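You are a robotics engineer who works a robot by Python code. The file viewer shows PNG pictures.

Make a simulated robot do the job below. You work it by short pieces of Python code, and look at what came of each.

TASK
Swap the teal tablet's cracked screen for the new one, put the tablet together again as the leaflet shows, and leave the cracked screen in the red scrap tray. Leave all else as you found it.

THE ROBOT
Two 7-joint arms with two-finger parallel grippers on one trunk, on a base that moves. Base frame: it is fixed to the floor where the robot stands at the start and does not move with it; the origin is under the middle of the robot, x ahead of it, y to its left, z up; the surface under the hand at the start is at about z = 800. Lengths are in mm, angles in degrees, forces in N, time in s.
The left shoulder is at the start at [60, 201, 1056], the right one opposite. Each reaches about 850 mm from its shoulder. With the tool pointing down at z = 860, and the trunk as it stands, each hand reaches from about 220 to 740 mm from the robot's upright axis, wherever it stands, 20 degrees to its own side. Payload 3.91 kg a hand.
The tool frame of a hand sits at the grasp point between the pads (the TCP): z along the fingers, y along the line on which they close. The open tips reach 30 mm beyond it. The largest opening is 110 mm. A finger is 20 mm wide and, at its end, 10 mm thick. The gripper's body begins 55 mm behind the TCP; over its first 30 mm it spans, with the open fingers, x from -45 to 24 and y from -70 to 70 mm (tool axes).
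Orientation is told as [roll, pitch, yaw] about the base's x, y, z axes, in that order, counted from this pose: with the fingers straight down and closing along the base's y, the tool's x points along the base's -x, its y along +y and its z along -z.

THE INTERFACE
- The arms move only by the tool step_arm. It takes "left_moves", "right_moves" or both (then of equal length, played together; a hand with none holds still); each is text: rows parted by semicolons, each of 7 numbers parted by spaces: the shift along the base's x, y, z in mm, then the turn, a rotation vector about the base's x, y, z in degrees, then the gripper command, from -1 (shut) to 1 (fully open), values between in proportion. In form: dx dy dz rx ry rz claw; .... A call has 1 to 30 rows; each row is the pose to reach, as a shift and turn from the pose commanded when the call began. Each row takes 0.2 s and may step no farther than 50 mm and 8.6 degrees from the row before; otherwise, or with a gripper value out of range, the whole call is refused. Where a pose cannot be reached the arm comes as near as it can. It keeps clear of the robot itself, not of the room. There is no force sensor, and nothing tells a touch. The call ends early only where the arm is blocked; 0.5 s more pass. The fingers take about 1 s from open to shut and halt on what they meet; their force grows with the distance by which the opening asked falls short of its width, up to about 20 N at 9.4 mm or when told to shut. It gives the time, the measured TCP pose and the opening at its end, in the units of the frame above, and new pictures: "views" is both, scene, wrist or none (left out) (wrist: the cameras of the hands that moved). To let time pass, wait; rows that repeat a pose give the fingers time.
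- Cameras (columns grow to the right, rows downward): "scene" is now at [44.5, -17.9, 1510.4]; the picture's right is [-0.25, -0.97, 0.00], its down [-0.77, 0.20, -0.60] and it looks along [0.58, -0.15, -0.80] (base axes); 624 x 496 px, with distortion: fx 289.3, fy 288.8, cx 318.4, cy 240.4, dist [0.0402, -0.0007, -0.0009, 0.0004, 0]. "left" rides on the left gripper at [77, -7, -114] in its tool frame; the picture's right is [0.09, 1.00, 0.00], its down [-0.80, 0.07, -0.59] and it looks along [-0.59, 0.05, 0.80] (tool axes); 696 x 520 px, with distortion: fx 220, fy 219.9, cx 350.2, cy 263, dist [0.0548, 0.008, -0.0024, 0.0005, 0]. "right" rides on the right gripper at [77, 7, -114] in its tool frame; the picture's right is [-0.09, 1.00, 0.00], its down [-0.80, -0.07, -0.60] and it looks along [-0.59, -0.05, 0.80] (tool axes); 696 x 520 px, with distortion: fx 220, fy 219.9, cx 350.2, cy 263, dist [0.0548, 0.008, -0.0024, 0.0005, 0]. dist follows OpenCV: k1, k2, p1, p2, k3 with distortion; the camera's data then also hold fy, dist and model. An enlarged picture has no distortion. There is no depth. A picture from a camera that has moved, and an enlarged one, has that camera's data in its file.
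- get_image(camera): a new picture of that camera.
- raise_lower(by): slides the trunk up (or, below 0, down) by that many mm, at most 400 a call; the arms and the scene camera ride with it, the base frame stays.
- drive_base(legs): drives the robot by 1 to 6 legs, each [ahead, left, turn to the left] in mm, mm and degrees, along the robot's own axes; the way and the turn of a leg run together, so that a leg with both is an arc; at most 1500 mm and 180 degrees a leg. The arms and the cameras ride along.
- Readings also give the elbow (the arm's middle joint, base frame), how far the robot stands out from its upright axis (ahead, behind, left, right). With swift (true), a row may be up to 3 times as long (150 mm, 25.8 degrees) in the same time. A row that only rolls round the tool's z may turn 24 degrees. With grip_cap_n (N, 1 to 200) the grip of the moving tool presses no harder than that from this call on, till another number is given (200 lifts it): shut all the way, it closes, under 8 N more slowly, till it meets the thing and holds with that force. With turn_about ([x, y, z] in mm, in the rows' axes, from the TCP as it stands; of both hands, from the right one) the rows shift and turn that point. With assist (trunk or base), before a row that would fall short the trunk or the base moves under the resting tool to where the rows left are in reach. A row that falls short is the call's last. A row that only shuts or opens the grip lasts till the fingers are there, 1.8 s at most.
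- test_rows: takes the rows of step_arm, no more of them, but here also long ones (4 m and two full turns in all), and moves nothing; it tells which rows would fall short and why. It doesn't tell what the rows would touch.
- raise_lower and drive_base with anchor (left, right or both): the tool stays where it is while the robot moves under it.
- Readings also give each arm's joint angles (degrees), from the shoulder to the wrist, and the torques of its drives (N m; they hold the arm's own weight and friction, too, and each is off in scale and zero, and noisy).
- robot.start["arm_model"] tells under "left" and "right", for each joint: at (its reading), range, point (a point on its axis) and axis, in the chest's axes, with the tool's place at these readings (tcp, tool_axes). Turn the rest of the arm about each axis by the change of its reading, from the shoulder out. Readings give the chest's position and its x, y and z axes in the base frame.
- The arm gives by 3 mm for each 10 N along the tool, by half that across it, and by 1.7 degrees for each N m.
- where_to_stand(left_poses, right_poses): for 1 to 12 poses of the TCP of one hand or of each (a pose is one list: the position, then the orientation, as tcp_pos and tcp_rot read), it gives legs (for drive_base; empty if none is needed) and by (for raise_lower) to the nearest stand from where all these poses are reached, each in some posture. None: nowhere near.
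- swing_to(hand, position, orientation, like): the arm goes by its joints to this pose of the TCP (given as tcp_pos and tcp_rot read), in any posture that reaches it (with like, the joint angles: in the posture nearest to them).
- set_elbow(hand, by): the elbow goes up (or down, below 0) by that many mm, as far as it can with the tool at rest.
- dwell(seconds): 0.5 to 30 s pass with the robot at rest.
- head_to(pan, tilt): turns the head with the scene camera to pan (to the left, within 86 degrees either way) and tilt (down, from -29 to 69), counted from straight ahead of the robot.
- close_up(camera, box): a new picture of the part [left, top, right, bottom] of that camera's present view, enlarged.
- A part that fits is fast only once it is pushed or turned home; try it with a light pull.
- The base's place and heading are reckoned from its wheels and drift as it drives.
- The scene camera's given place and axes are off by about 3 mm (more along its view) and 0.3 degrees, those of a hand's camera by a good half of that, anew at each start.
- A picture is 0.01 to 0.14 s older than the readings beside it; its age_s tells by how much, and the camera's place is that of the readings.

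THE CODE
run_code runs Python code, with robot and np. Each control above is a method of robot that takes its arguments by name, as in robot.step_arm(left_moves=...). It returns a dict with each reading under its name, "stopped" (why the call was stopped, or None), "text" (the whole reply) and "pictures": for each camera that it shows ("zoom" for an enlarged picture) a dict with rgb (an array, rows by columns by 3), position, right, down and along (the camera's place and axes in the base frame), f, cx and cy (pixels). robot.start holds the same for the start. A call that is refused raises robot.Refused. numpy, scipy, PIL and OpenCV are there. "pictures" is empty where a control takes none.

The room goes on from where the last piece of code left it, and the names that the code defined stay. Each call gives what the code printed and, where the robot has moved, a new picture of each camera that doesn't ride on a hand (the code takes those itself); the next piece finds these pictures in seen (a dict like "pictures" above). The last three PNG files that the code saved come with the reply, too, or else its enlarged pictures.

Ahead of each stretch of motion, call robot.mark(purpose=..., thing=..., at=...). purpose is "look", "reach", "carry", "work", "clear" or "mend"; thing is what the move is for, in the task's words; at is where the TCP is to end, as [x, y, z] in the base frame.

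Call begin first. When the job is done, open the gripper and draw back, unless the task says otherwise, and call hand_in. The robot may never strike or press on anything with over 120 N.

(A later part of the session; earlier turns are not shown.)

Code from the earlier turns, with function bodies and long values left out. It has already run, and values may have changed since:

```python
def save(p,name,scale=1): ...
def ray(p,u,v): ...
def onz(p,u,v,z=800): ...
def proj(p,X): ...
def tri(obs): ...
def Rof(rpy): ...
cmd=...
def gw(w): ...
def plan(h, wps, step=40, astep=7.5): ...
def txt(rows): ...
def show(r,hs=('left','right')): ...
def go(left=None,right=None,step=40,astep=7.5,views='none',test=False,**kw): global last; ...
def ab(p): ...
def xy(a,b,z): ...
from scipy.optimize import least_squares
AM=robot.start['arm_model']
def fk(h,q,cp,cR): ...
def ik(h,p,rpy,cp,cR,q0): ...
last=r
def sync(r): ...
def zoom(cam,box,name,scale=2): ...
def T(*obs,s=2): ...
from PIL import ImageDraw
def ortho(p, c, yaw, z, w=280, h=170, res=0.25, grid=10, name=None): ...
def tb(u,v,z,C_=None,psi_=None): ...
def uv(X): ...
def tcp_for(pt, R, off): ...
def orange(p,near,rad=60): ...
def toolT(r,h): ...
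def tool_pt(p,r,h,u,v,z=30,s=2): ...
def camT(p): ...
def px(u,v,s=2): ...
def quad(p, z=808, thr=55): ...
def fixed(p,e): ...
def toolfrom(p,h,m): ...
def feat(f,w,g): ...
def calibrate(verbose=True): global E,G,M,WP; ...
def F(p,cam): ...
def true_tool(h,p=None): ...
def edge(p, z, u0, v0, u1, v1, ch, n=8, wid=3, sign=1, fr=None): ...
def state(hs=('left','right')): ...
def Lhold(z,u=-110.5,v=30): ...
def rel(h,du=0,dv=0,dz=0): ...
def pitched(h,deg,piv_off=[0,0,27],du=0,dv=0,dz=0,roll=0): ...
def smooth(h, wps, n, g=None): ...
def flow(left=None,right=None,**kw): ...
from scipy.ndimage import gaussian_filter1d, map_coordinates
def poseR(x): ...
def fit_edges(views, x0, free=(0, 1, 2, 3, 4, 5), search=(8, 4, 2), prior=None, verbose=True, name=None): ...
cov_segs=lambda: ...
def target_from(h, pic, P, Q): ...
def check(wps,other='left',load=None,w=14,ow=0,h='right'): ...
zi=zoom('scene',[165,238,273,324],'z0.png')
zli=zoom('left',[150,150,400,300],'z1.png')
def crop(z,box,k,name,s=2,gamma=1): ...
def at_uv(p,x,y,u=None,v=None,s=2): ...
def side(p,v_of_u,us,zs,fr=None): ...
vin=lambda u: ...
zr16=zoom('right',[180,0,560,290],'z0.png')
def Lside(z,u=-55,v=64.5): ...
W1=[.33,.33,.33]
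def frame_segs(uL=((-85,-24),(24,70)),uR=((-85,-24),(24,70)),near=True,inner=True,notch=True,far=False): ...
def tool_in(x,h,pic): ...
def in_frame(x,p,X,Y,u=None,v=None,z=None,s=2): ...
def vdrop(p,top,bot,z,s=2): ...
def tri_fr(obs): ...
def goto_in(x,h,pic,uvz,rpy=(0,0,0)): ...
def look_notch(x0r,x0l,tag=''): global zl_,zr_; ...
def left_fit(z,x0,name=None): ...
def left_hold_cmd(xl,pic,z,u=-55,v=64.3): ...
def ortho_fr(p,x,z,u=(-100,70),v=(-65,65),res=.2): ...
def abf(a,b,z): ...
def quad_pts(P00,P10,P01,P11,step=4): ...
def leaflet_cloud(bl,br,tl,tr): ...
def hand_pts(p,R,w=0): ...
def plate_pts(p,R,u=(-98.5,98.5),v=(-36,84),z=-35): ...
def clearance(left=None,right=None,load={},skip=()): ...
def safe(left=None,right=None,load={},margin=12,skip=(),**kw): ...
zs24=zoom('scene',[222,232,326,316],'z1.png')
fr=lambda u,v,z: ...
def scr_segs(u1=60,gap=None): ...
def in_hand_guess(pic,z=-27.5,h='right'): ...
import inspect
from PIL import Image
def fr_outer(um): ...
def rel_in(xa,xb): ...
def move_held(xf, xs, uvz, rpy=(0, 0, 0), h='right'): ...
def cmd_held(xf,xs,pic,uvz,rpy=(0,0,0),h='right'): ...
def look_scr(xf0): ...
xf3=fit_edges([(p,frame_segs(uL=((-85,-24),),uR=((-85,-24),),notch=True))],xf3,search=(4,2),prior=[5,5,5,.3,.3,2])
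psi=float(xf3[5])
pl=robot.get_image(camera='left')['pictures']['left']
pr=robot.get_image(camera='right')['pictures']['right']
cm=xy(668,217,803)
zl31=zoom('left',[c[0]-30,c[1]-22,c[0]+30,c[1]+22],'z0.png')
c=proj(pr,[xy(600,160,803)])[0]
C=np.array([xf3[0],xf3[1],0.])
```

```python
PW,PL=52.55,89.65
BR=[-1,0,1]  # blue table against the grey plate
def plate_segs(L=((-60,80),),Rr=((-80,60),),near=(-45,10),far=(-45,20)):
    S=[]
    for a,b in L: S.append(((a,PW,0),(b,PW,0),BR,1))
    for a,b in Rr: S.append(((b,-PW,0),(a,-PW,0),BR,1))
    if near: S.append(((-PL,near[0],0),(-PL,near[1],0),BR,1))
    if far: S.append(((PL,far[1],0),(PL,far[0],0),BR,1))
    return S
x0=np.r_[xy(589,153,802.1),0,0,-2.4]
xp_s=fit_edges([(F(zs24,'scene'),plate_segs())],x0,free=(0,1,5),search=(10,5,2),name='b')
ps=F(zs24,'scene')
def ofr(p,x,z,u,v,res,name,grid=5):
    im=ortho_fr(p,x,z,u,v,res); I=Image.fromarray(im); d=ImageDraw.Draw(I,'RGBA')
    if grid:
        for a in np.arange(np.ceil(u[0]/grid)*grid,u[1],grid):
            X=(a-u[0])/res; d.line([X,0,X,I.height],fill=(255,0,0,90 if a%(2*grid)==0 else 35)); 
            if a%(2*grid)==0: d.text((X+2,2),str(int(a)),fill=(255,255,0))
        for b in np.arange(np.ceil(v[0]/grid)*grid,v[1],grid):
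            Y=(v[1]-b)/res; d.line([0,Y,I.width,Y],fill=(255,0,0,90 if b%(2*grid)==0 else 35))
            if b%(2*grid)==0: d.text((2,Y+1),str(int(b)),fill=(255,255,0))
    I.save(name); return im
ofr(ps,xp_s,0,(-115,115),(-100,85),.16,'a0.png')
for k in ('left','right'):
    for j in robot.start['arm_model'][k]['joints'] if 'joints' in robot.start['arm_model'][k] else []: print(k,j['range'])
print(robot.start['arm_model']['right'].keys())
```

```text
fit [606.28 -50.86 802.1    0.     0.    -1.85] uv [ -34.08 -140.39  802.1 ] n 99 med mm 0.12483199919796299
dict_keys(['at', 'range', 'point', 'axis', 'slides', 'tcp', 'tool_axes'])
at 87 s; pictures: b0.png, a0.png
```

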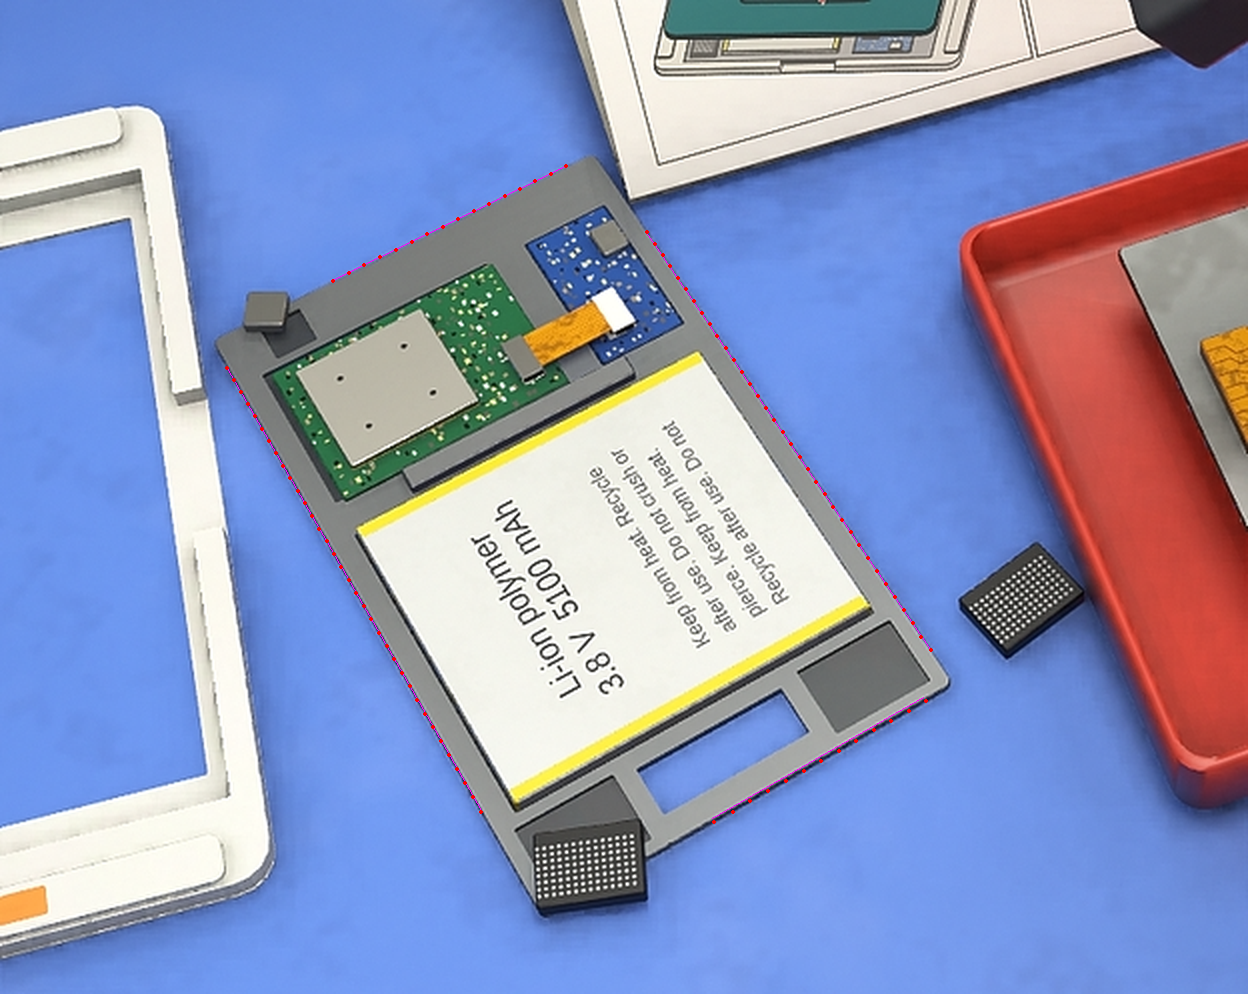

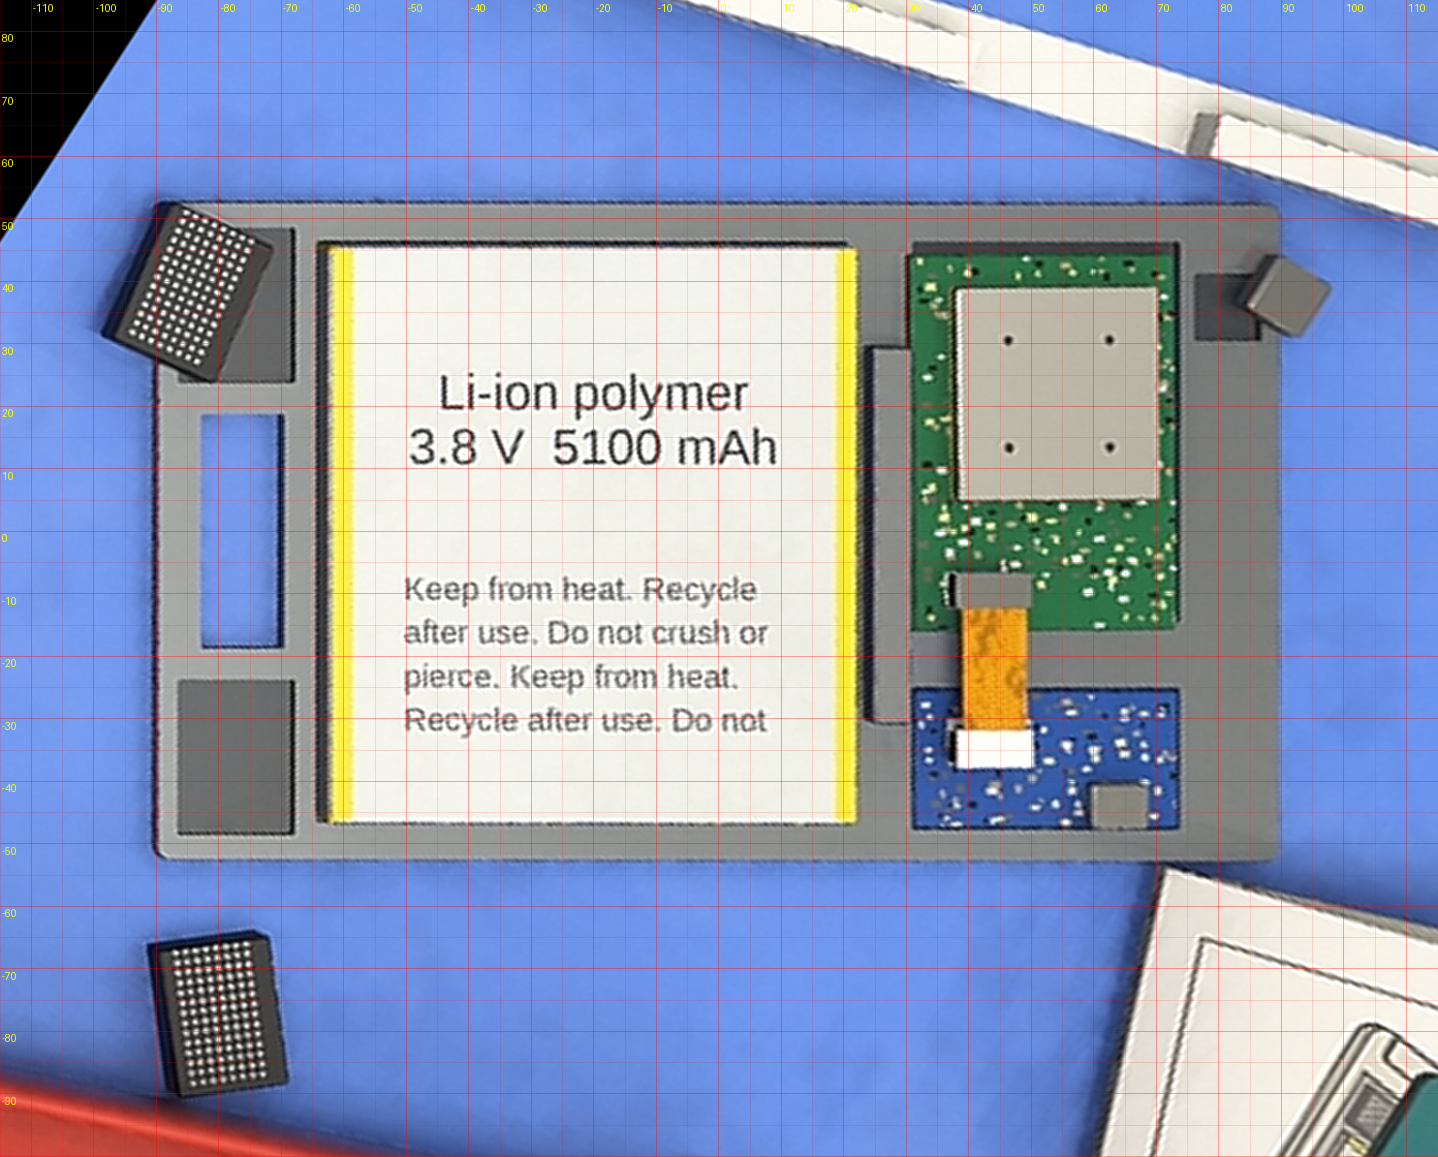

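```python
print(AM['left']['range']); print(last['left_joints'] if 'left_joints' in last else last.keys())
pr=robot.get_image(camera='right')['pictures']['right']; save(pr,'a0.png',2)
zs32=zoom('scene',[110,275,214,358],'a1.png')
pl=robot.get_image(camera='left')['pictures']['left']; save(pl,'a2.png',2)
# module's top face corners: scene zoom zs24 and left zoom zl31
crop(zs24,[225,275,325,365],24,'a3.png')
```

```text
[[-129.0, 129.0], [-84.0, 118.0], [-147.0, 147.0], [2.0, 152.0], [-164.0, 164.0], [-115.0, 115.0], [-172.0, 172.0]]
dict_keys(['stopped', 'text', 't', 'left_tcp_pos', 'left_tcp_rot', 'left_width', 'left_joint angles', 'left_joint torques', 'left_elbow', 'right_tcp_pos', 'right_tcp_rot', 'right_width', 'right_joint angles', 'right_joint torques', 'right_elbow', "right joints allow a turn about the tool's z of", 'trunk travel left (down, up)', 'robot x, y, heading', 'stands out', 'chest position', 'chest axes', 'head pan, tilt', 'pictures'])
at 87 s; pictures: a1.png, a2.png, a3.png
```

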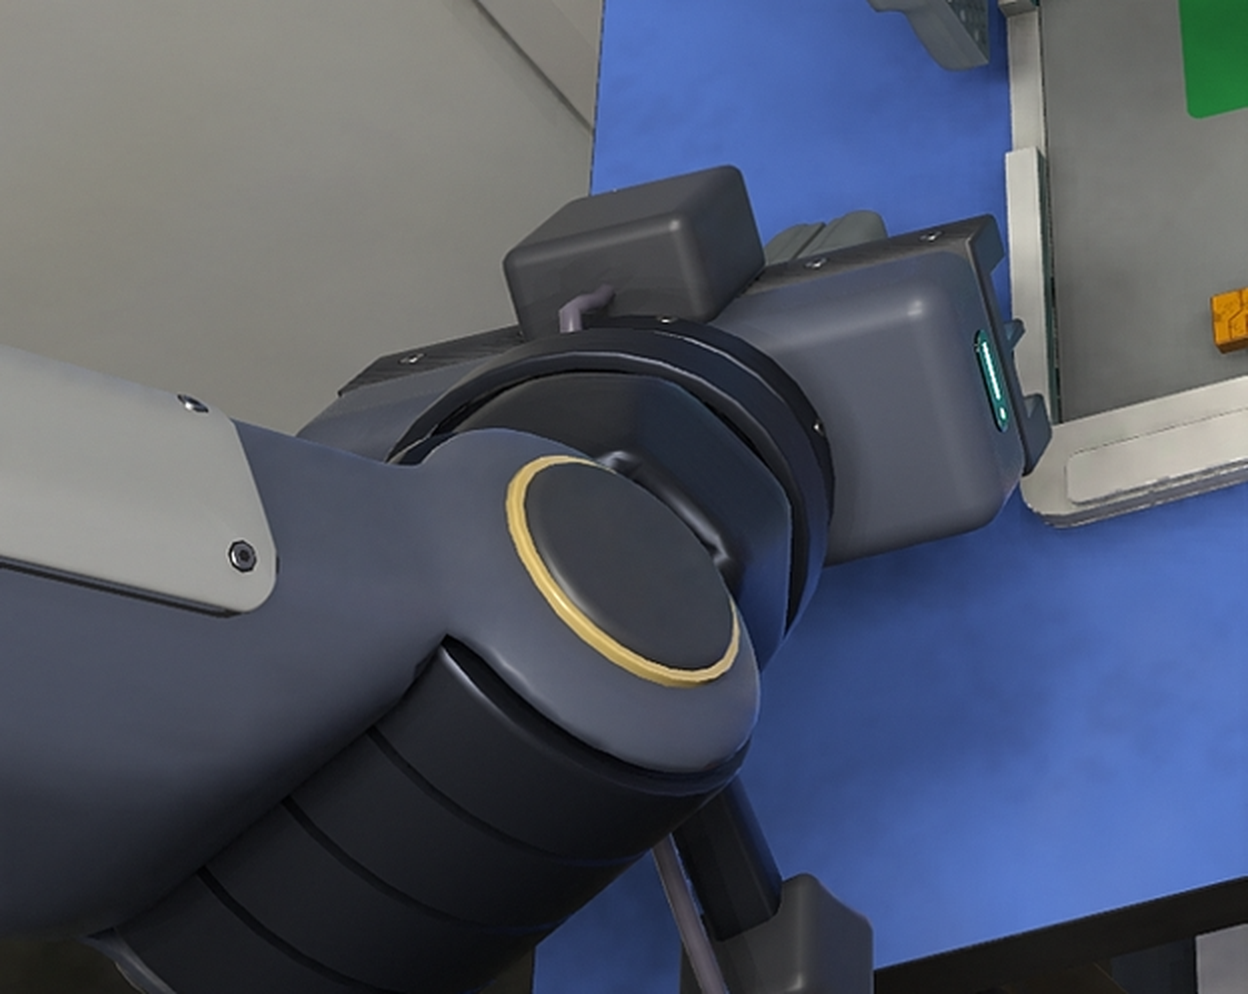

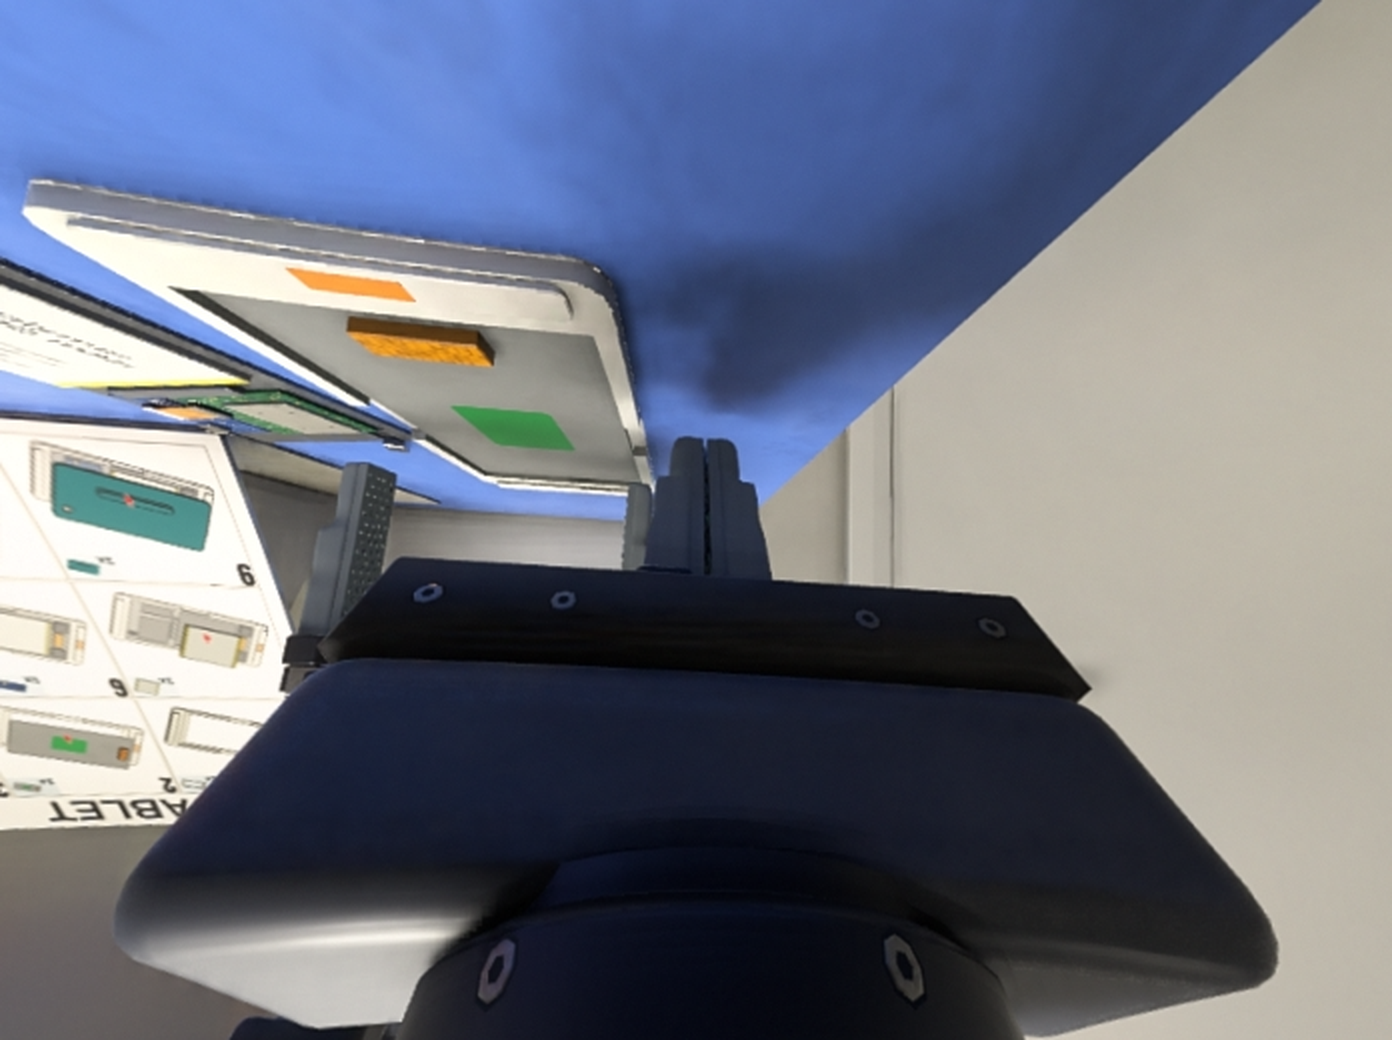

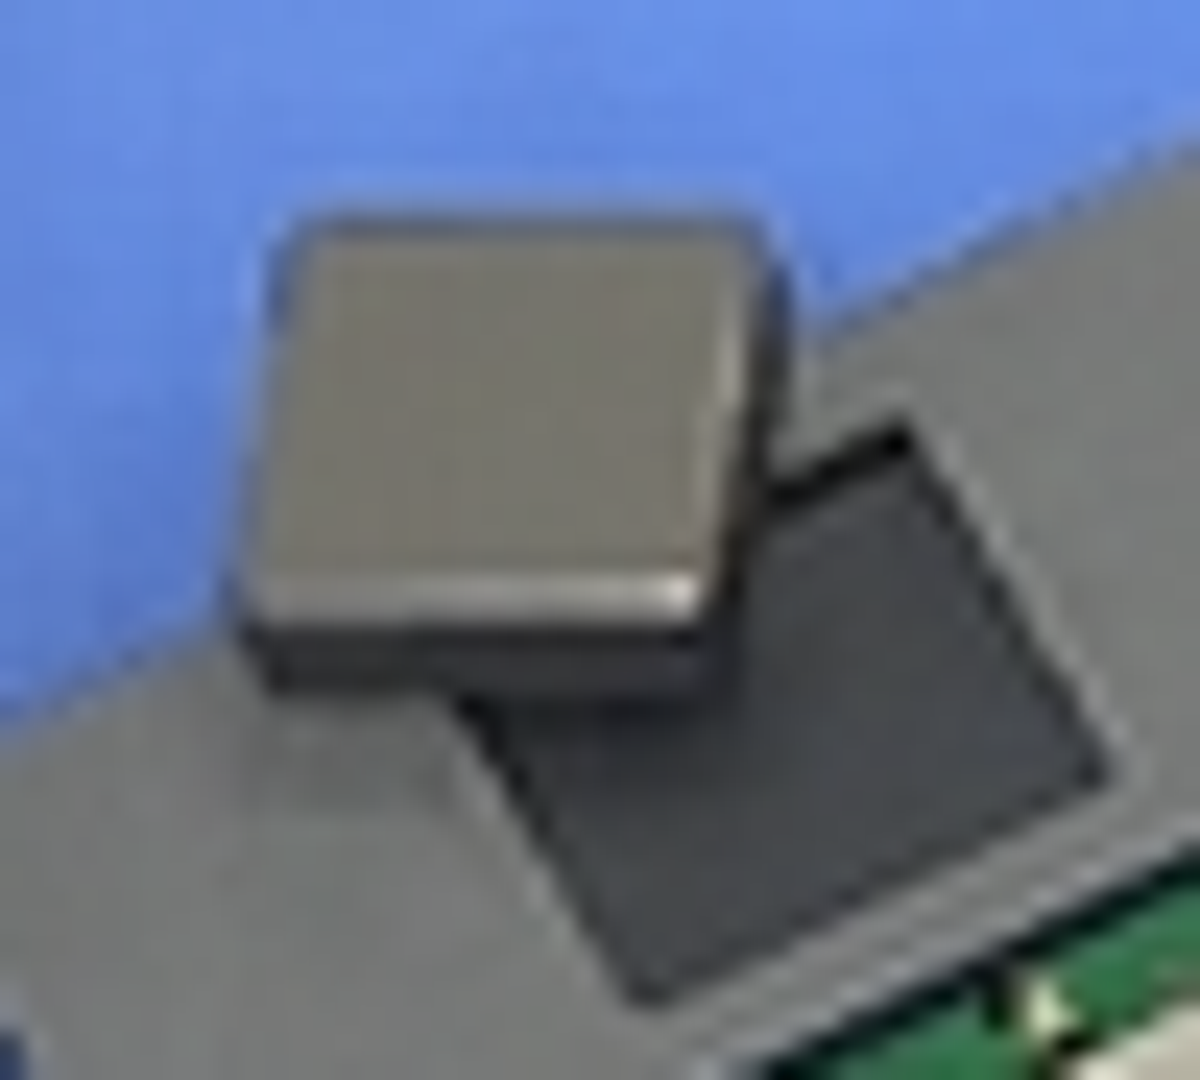

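View a0.png

```text
The path a0.png is not an absolute path, it should start with `/`. Maybe you meant /a0.png?
```

```python
XP=xp_s.copy()
def pb(u,v,z,x=None):
    x=XP if x is None else x; return tb(u,v,z,x[:2],x[5])
def quad_fit(p,x,pts,z,s=2):
    Q=np.array([in_frame(x,p,a,b,z=z,s=s) for a,b in pts]); c=Q.mean(0); e1=(Q[1]-Q[0]+Q[2]-Q[3])/2; e2=(Q[3]-Q[0]+Q[2]-Q[1])/2
    print('c',c,'len',np.linalg.norm(e1),np.linalg.norm(e2),'dirs',np.degrees(np.arctan2(e1[1],e1[0])),np.degrees(np.arctan2(e2[1],e2[0]))); return c
quad_fit(ps,XP,[(535,905),(534,829),(641,818),(646,893)],4)
quad_fit(ps,XP,[(1007,647),(1084,589),(1037,543),(961,599)],1.9)
mod_s=[((112+X/24)*2,(137+Y/24)*2) for X,Y in [(235,615),(285,225),(770,225),(715,615)]]
quad_fit(ps,XP,[(a-.5,b-.5) for a,b in mod_s],4.2)
pl31=F(zl31,'left')
for (a,b),(c_,d_) in zip(mod_s,[(668,515),(726,573),(500,546),(430,478)]): 
    X,e=T((ps,a-.5,b-.5),(pl31,c_,d_)); print(X,e)
tgt=pb(-87.5,37.5,850)
robot.mark(purpose='mend',thing='speaker',at=[float(tgt[0]),float(tgt[1]),835.0])
safe(right=[((cmd['right']['p']+tgt)/2+[0,0,12],[0,0.3,-23],gw(60)),(tgt,[0,0.3,-27],gw(34))])
zr34=zoom('right',[250,60,490,240],'z0.png')
```

```text
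c [-85.72  38.35   4.  ] len 18.059303223197354 23.969464864190307 dirs -25.225370130610507 -116.41910415658253
c [-80.1  -77.53   1.9 ] len 23.080770650423215 16.652678722852475 dirs -82.33029080996327 8.984335682028846
c [88.14 37.95  4.2 ] len 9.611227757723727 9.918519802010389 dirs -30.478137815835417 -122.94849003263325
[693.32  -9.68 805.93] [1.18, 1.18]
[701.23 -14.8  806.06] [1.33, 1.33]
[695.8  -22.89 806.05] [1.08, 1.08]
[687.9  -17.74 805.68] [1.15, 1.15]
{'hands': (19.0, 2.0)}
right [518.2 -12.4 849.5] [ -0.2   0.1 -26.7] w 33.5 cmd [520.03 -10.56 850.  ] elb [353.6, -73.8, 1314.0] 
  j [-44.5, 52.7, -15.5, 105.8, -7.8, 34.2, 47.1] tq [-5.79, -12.94, 0.65, -2.84, 0.0, 0.32, -0.01]
t 88.4 stopped None
at 88 s; pictures: scene, z0.png
```

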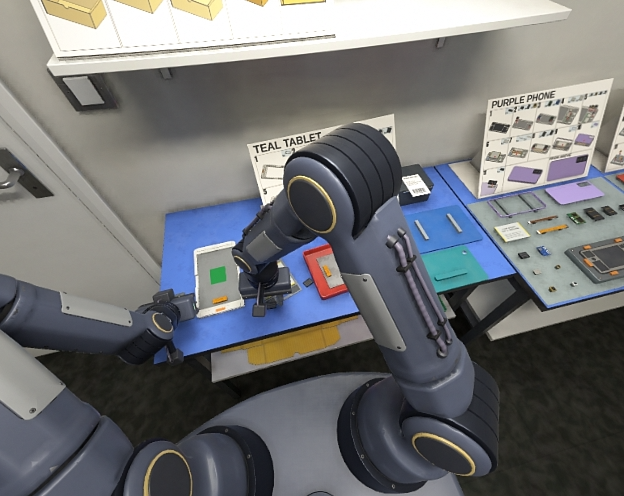

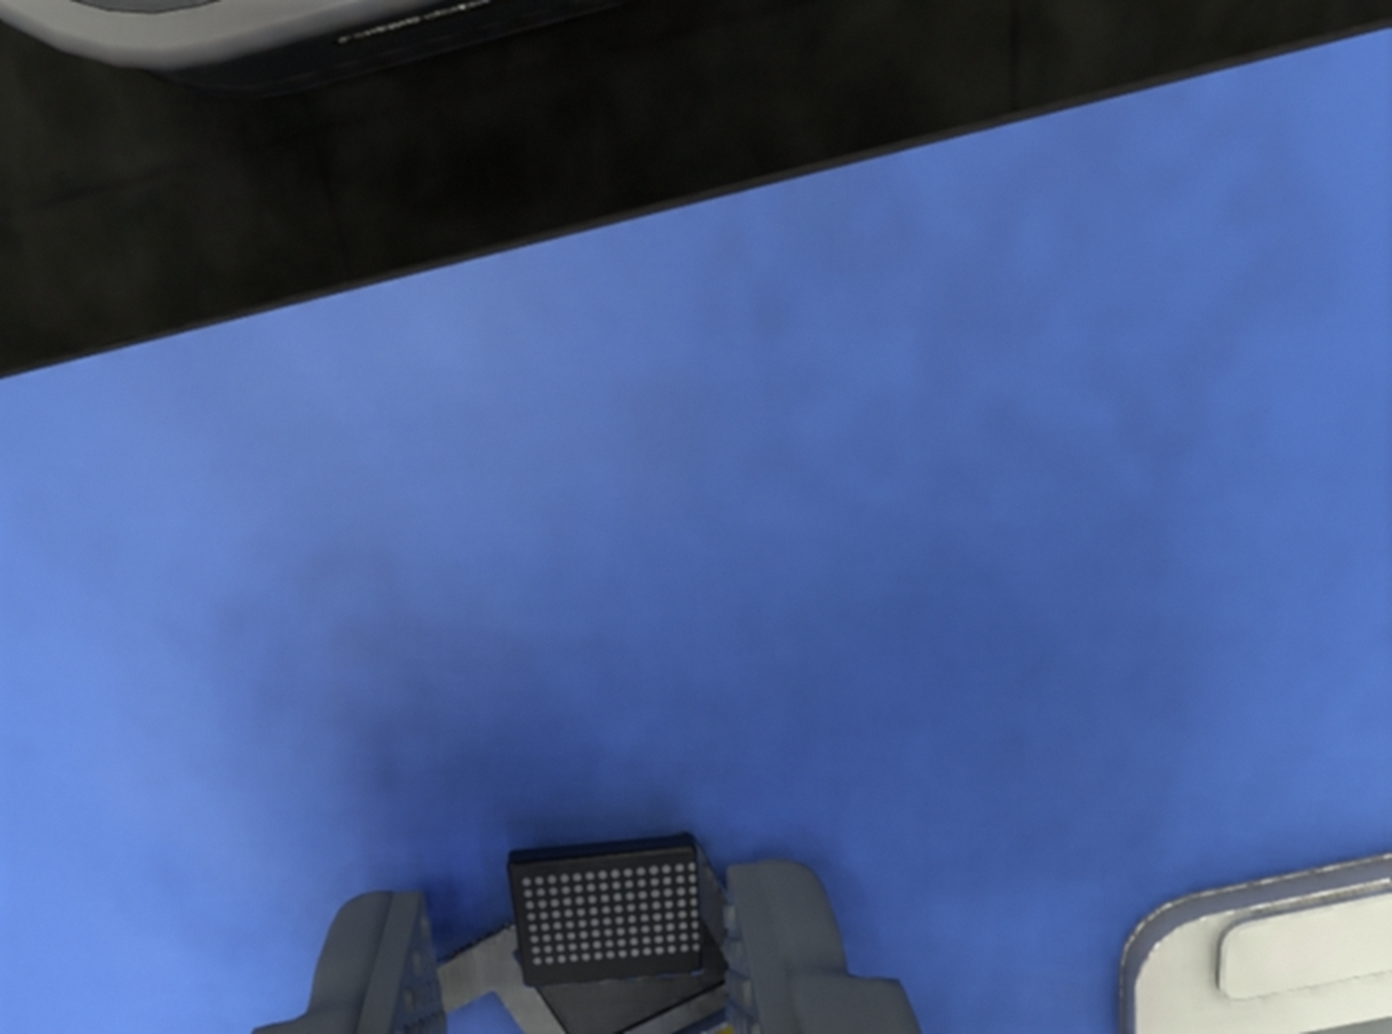

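```python
zr35=zoom('right',[302,190,418,277],'z0.png')
zr36=zoom('right',[215,150,475,345],'z1.png')
pl=robot.get_image(camera='left')['pictures']['left']; print(proj(pl,[pb(-86,38,804)]))
```

```text
[[-674.12 -102.27]]
at 88 s; pictures: z0.png, z1.png
```

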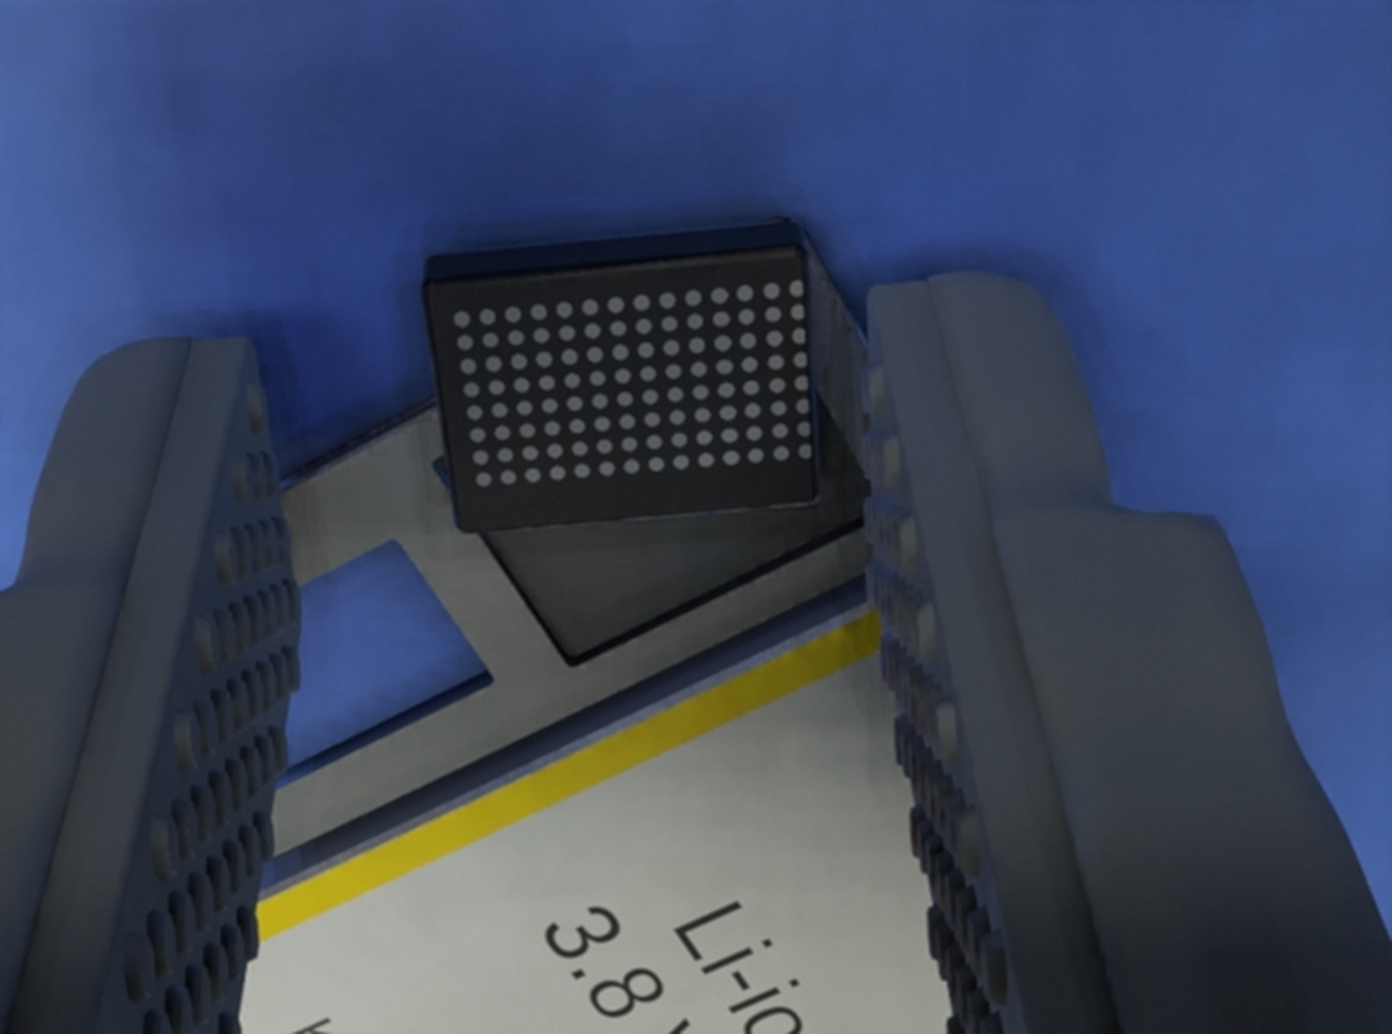

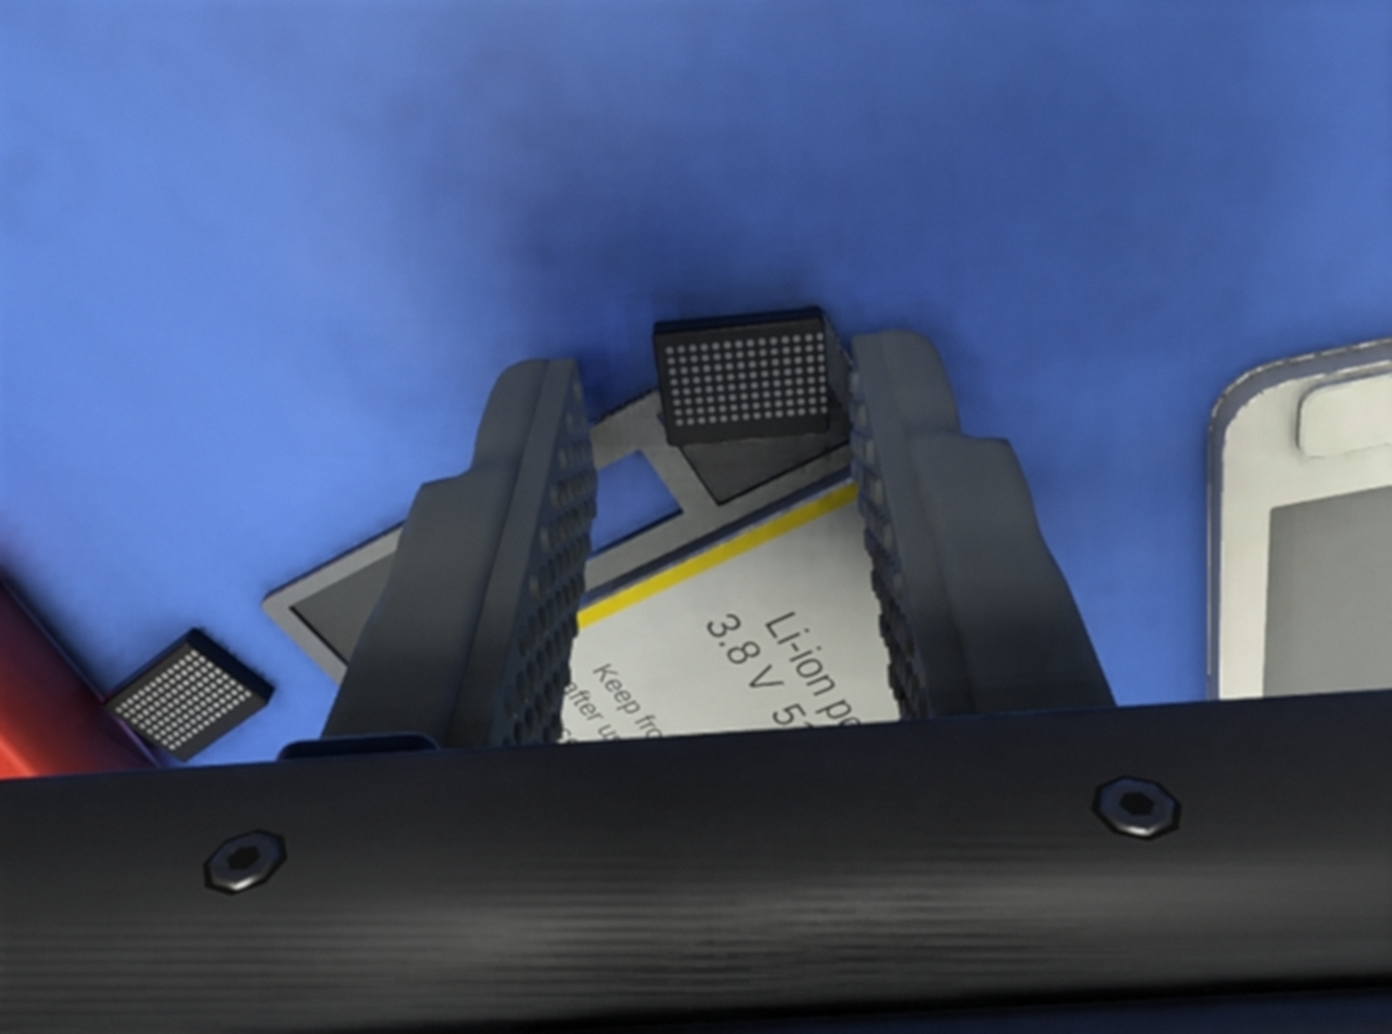

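```python
def prof(p,x,z,P0,P1,half=3,ch=W1,res=.05):
    # mean grey profile across the line P0->P1 (plate coords); returns strongest steps
    P0=np.array(P0,float);P1=np.array(P1,float); d=(P1-P0)/np.linalg.norm(P1-P0); n=np.array([-d[1],d[0]]); ts=np.arange(-half,half,res)
    G=P0+np.linspace(0,1,25)[:,None,None]*(P1-P0)+ts[None,:,None]*n
    W=x[:3]+Rof(x[3:]).apply(np.c_[G.reshape(-1,2),np.full(G.size//2,z)]); q=proj(p,W)
    im=p['rgb'].astype(np.float32)@np.array(ch,np.float32); pr_=map_coordinates(im,[q[:,1],q[:,0]],order=3).reshape(25,-1).mean(0)
    g=gaussian_filter1d(pr_,2,order=1,mode='nearest')/res
    from scipy.signal import find_peaks
    i,_=find_peaks(np.abs(g),height=np.abs(g).max()*.25); k=int(np.argmax(np.abs(n)))
    return [(round(float(P0[k]+ts[j]*n[k]),2),int(g[j]*np.sign(n[k]))) for j in i]
for nm,a,b in [('Rp near',(-86.5,-45),(-86.5,-27)),('Rp far',(-67.7,-45),(-67.7,-27)),('Rp out',(-84,-48.6),(-70,-48.6)),('Rp in',(-84,-23.8),(-70,-23.8)),
               ('Lp in',(-77,23.8),(-70,23.8)),('Lp out',(-73,48.6),(-69,48.6)),('Lp far',(-67.7,27),(-67.7,45)),
               ('slot near',(-82.9,-15),(-82.9,15)),('slot far',(-69.6,-15),(-69.6,15)),('slot L',(-80,18.7),(-72,18.7)),('slot R',(-80,-18.7),(-72,-18.7)),
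               ('near',(-89.65,-45),(-89.65,15)),('far',(89.65,-45),(89.65,20)),('L',(-60,52.55),(60,52.55)),('R',(-60,-52.55),(50,-52.55)),
               ('cam near',(76.3,32),(76.3,40)),('cam far',(86.8,31),(86.8,32.5)),('cam R',(78,30.6),(84,30.6)),('cam L',(77,41.2),(83,41.2)),
               ('green L',(35,46.3),(70,46.3)),('green far',(73.6,0),(73.6,40)),('green near',(30.5,32),(30.5,43)),('green R',(52,-15),(70,-15)),
               ('blue L',(52,-25),(70,-25)),('blue R',(33,-47.5),(56,-47.5)),('blue far',(73.6,-45),(73.6,-28)),('blue near',(30.5,-45),(30.5,-33))]:
    print(nm,prof(ps,XP,0,a,b))
```

```text
Rp near [(-86.7, -143), (-88.95, -41), (-89.4, 48)]
Rp far [(-64.8, -137), (-67.9, 306), (-68.6, -206)]
Rp out [(-49.15, 72), (-48.6, -282), (-48.0, 148)]
Rp in [(-23.65, 154)]
Lp in [(23.7, -213), (24.25, 76)]
Lp out [(46.1, 37), (48.6, 144)]
Lp far [(-64.8, -87), (-67.8, 285), (-68.55, -198)]
slot near [(-82.3, 20), (-82.95, -40), (-83.6, 19)]
slot far [(-68.85, -59), (-69.55, 232), (-70.65, -208)]
slot L [(18.25, -25), (18.8, 69), (19.4, -24)]
slot R [(-19.3, 79), (-18.75, -293), (-18.2, 223)]
near [(-89.7, 202), (-90.8, -153)]
far [(89.8, 48)]
L [(51.75, 38), (52.35, -152), (52.9, 143)]
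R [(-53.0, -68), (-52.4, 85), (-51.8, -33)]
cam near [(75.95, -95), (74.55, -47), (73.7, 175)]
cam far [(86.75, 138), (85.75, -85)]
cam R [(29.85, 39), (30.45, -151), (31.1, 45)]
cam L [(40.7, -33), (41.3, 128)]
green L [(44.0, -64), (46.4, 150)]
green far [(73.75, 173), (72.9, -118)]
green near [(30.55, 145), (29.8, -201)]
green R [(-15.9, -127), (-15.25, 71), (-14.7, -36)]
blue L [(-25.65, -117), (-24.9, 205), (-24.25, -53)]
blue R [(-48.4, 57), (-47.75, -220), (-47.1, 161)]
blue far [(74.55, -44), (73.8, 148), (73.05, -95)]
blue near [(31.45, 94), (30.65, -168), (29.95, 48)]
at 88 s; pictures: none, as the robot has not moved
```

```python
def pnp(obs,x0,prior,free=(0,1,2,3,4,5),s=2):
    x0=np.array(x0,float); free=list(free)
    def f(y):
        x=x0.copy(); x[free]=y; R=Rof(x[3:]); r=[]
        for p,Pm,(X,Y) in obs:
            W=x[:3]+R.apply(Pm); k=np.linalg.norm(W-p['position'])/p['f']; r+=list((proj(p,[W])[0]-px(X,Y,s))*k/0.15)
        return np.r_[r,(x-x0)/np.array(prior)]
    s_=least_squares(f,x0[free],loss='soft_l1'); x=x0.copy(); x[free]=s_.x
    print('pnp',x,'res mm',np.round(s_.fun[:2*len(obs)]*.15,2)); return x
p5=F(zr35,'right');p6=F(zr36,'right')
xp=pnp([(p5,(-67.85,23.7,0),(571,667)),(p5,(-86.7,23.7,0),(432,462)),(p5,(-82.95,18.77,0),(396,540)),(p5,(-69.55,18.77,0),(493,683)),(p6,(-86.7,-48.6,0),(290,607))],XP+[0,0,2,0,0,0],[5,5,5,.3,.3,2])
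S5=[((-67.85,26,0),(-67.85,42,0),W1,-1),((-76,23.7,0),(-69,23.7,0),W1,-1),((-82,18.77,0),(-71,18.77,0),BR,-1),((-82.95,11,0),(-82.95,17,0),BR,-1),((-69.55,5,0),(-69.55,17,0),[1,0,0],-1)]
S6=[((-89.65,-50,0),(-89.65,-26,0),[1,0,0],-1),((-72,-52.55,0),(-87,-52.55,0),BR,1),((-85,-48.6,0),(-72,-48.6,0),W1,-1),((-86.7,-46,0),(-86.7,-27,0),W1,1)]
xp=fit_edges([(p5,S5),(p6,S6)],xp,search=(1,.5),prior=[5,5,5,.3,.3,2],name='b'); print('tool in plate',tool_in(xp,'right',zr35))
for z in (3.5,4,4.5): quad_fit(p5,xp,[(804,246),(818,501),(457,533),(423,283)],z)
print(in_frame(xp,p5,428,258,z=0),in_frame(xp,p5,800,222,z=0),in_frame(xp,p5,423,283,z=4))
# finger pad corners in the tool's frame
t,R=true_tool('right',zr35); xt=np.r_[t,R.as_euler('xyz',degrees=True)]
print(in_frame(xt,p5,250,338,u=-10),in_frame(xt,p5,869,286,u=-10),in_frame(xt,p5,250,338,z=-30),in_frame(xt,p5,869,286,z=-30))
```

```text
pnp [606.11 -50.82 802.72  -0.02   0.01  -1.88] res mm [-0.1   0.21 -0.17  0.08  0.08 -0.16  0.33 -0.1  -0.01  0.  ]
fit [605.47 -50.66 803.67  -0.01   0.03  -2.01] uv [ -34.91 -140.46  803.67] n 29 med mm 0.056489209636672276
tool in plate (array([-89.29,  36.64,  46.87]), array([ -0.24,   0.08, -24.81]))
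c [-85.93  38.29   3.5 ] len 17.85102045944396 23.92772591414149 dirs -24.205908410082998 -113.86639949770233
c [-86.15  38.4    4.  ] len 17.793231479074336 23.850264858831885 dirs -24.205908410082973 -113.86639949770233
c [-86.37  38.52   4.5 ] len 17.735442498704728 23.77280380352228 dirs -24.205908410082994 -113.86639949770232
[-98.95  31.25   0.  ] [-89.38  52.89   0.  ] [-99.06  31.18   4.  ]
[-10.   -17.83 -29.15] [-10.    17.75 -29.38] [ -9.61 -17.98 -30.  ] [ -9.72  17.8  -30.  ]
at 88 s; pictures: b0.png, b1.png
```

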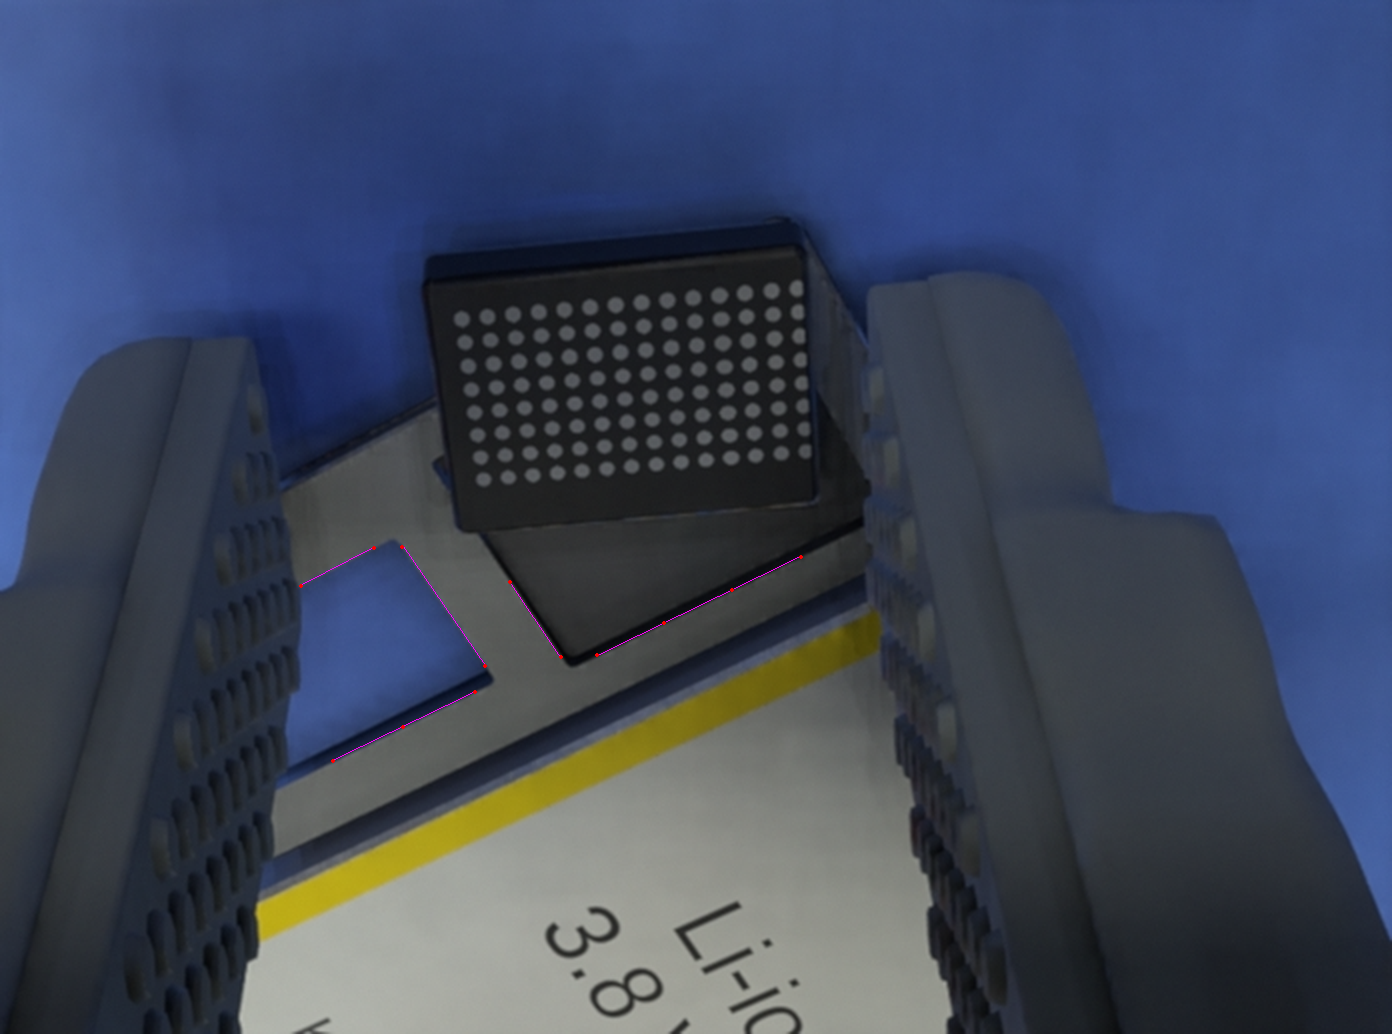

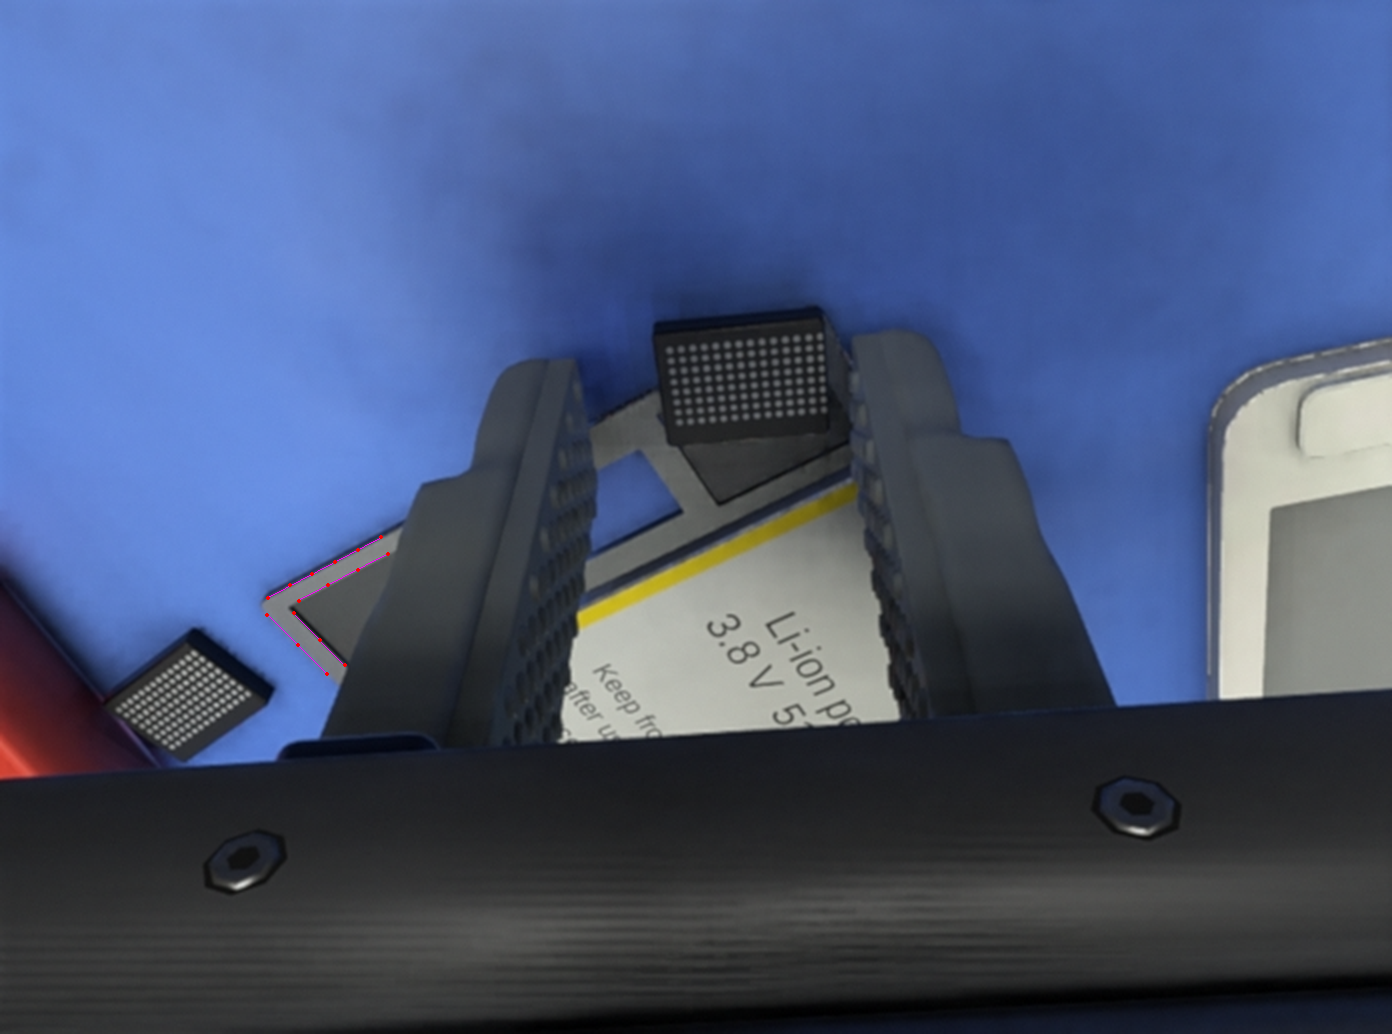

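```python
P,Q=goto_in(xp,'right',zr35,(-86.8,38.7,31.3),(0,0,-24.1)); print(P,Q.as_euler('xyz',degrees=True))
go(right=[(P+[0,0,6],Q,None,1),(P,Q,None,2)])
zr37=zoom('right',[302,200,418,287],'z0.png'); zr38=zoom('right',[190,170,450,365],'z1.png')
```

```text
[522.59  -8.6  834.43] [  0.24   0.22 -26.29]
right [521.6  -8.5 833.4] [  0.1   0.1 -26.3] w 33.5 cmd [522.59  -8.6  834.43] elb [363.9, -70.3, 1304.7] 
  j [-43.5, 55.2, -15.0, 105.2, -7.8, 32.0, 46.6] tq [-6.39, -13.37, -0.21, -2.88, 0.02, 0.11, 0.06]
t 89.4 stopped None
at 89 s; pictures: scene, z0.png, z1.png
```

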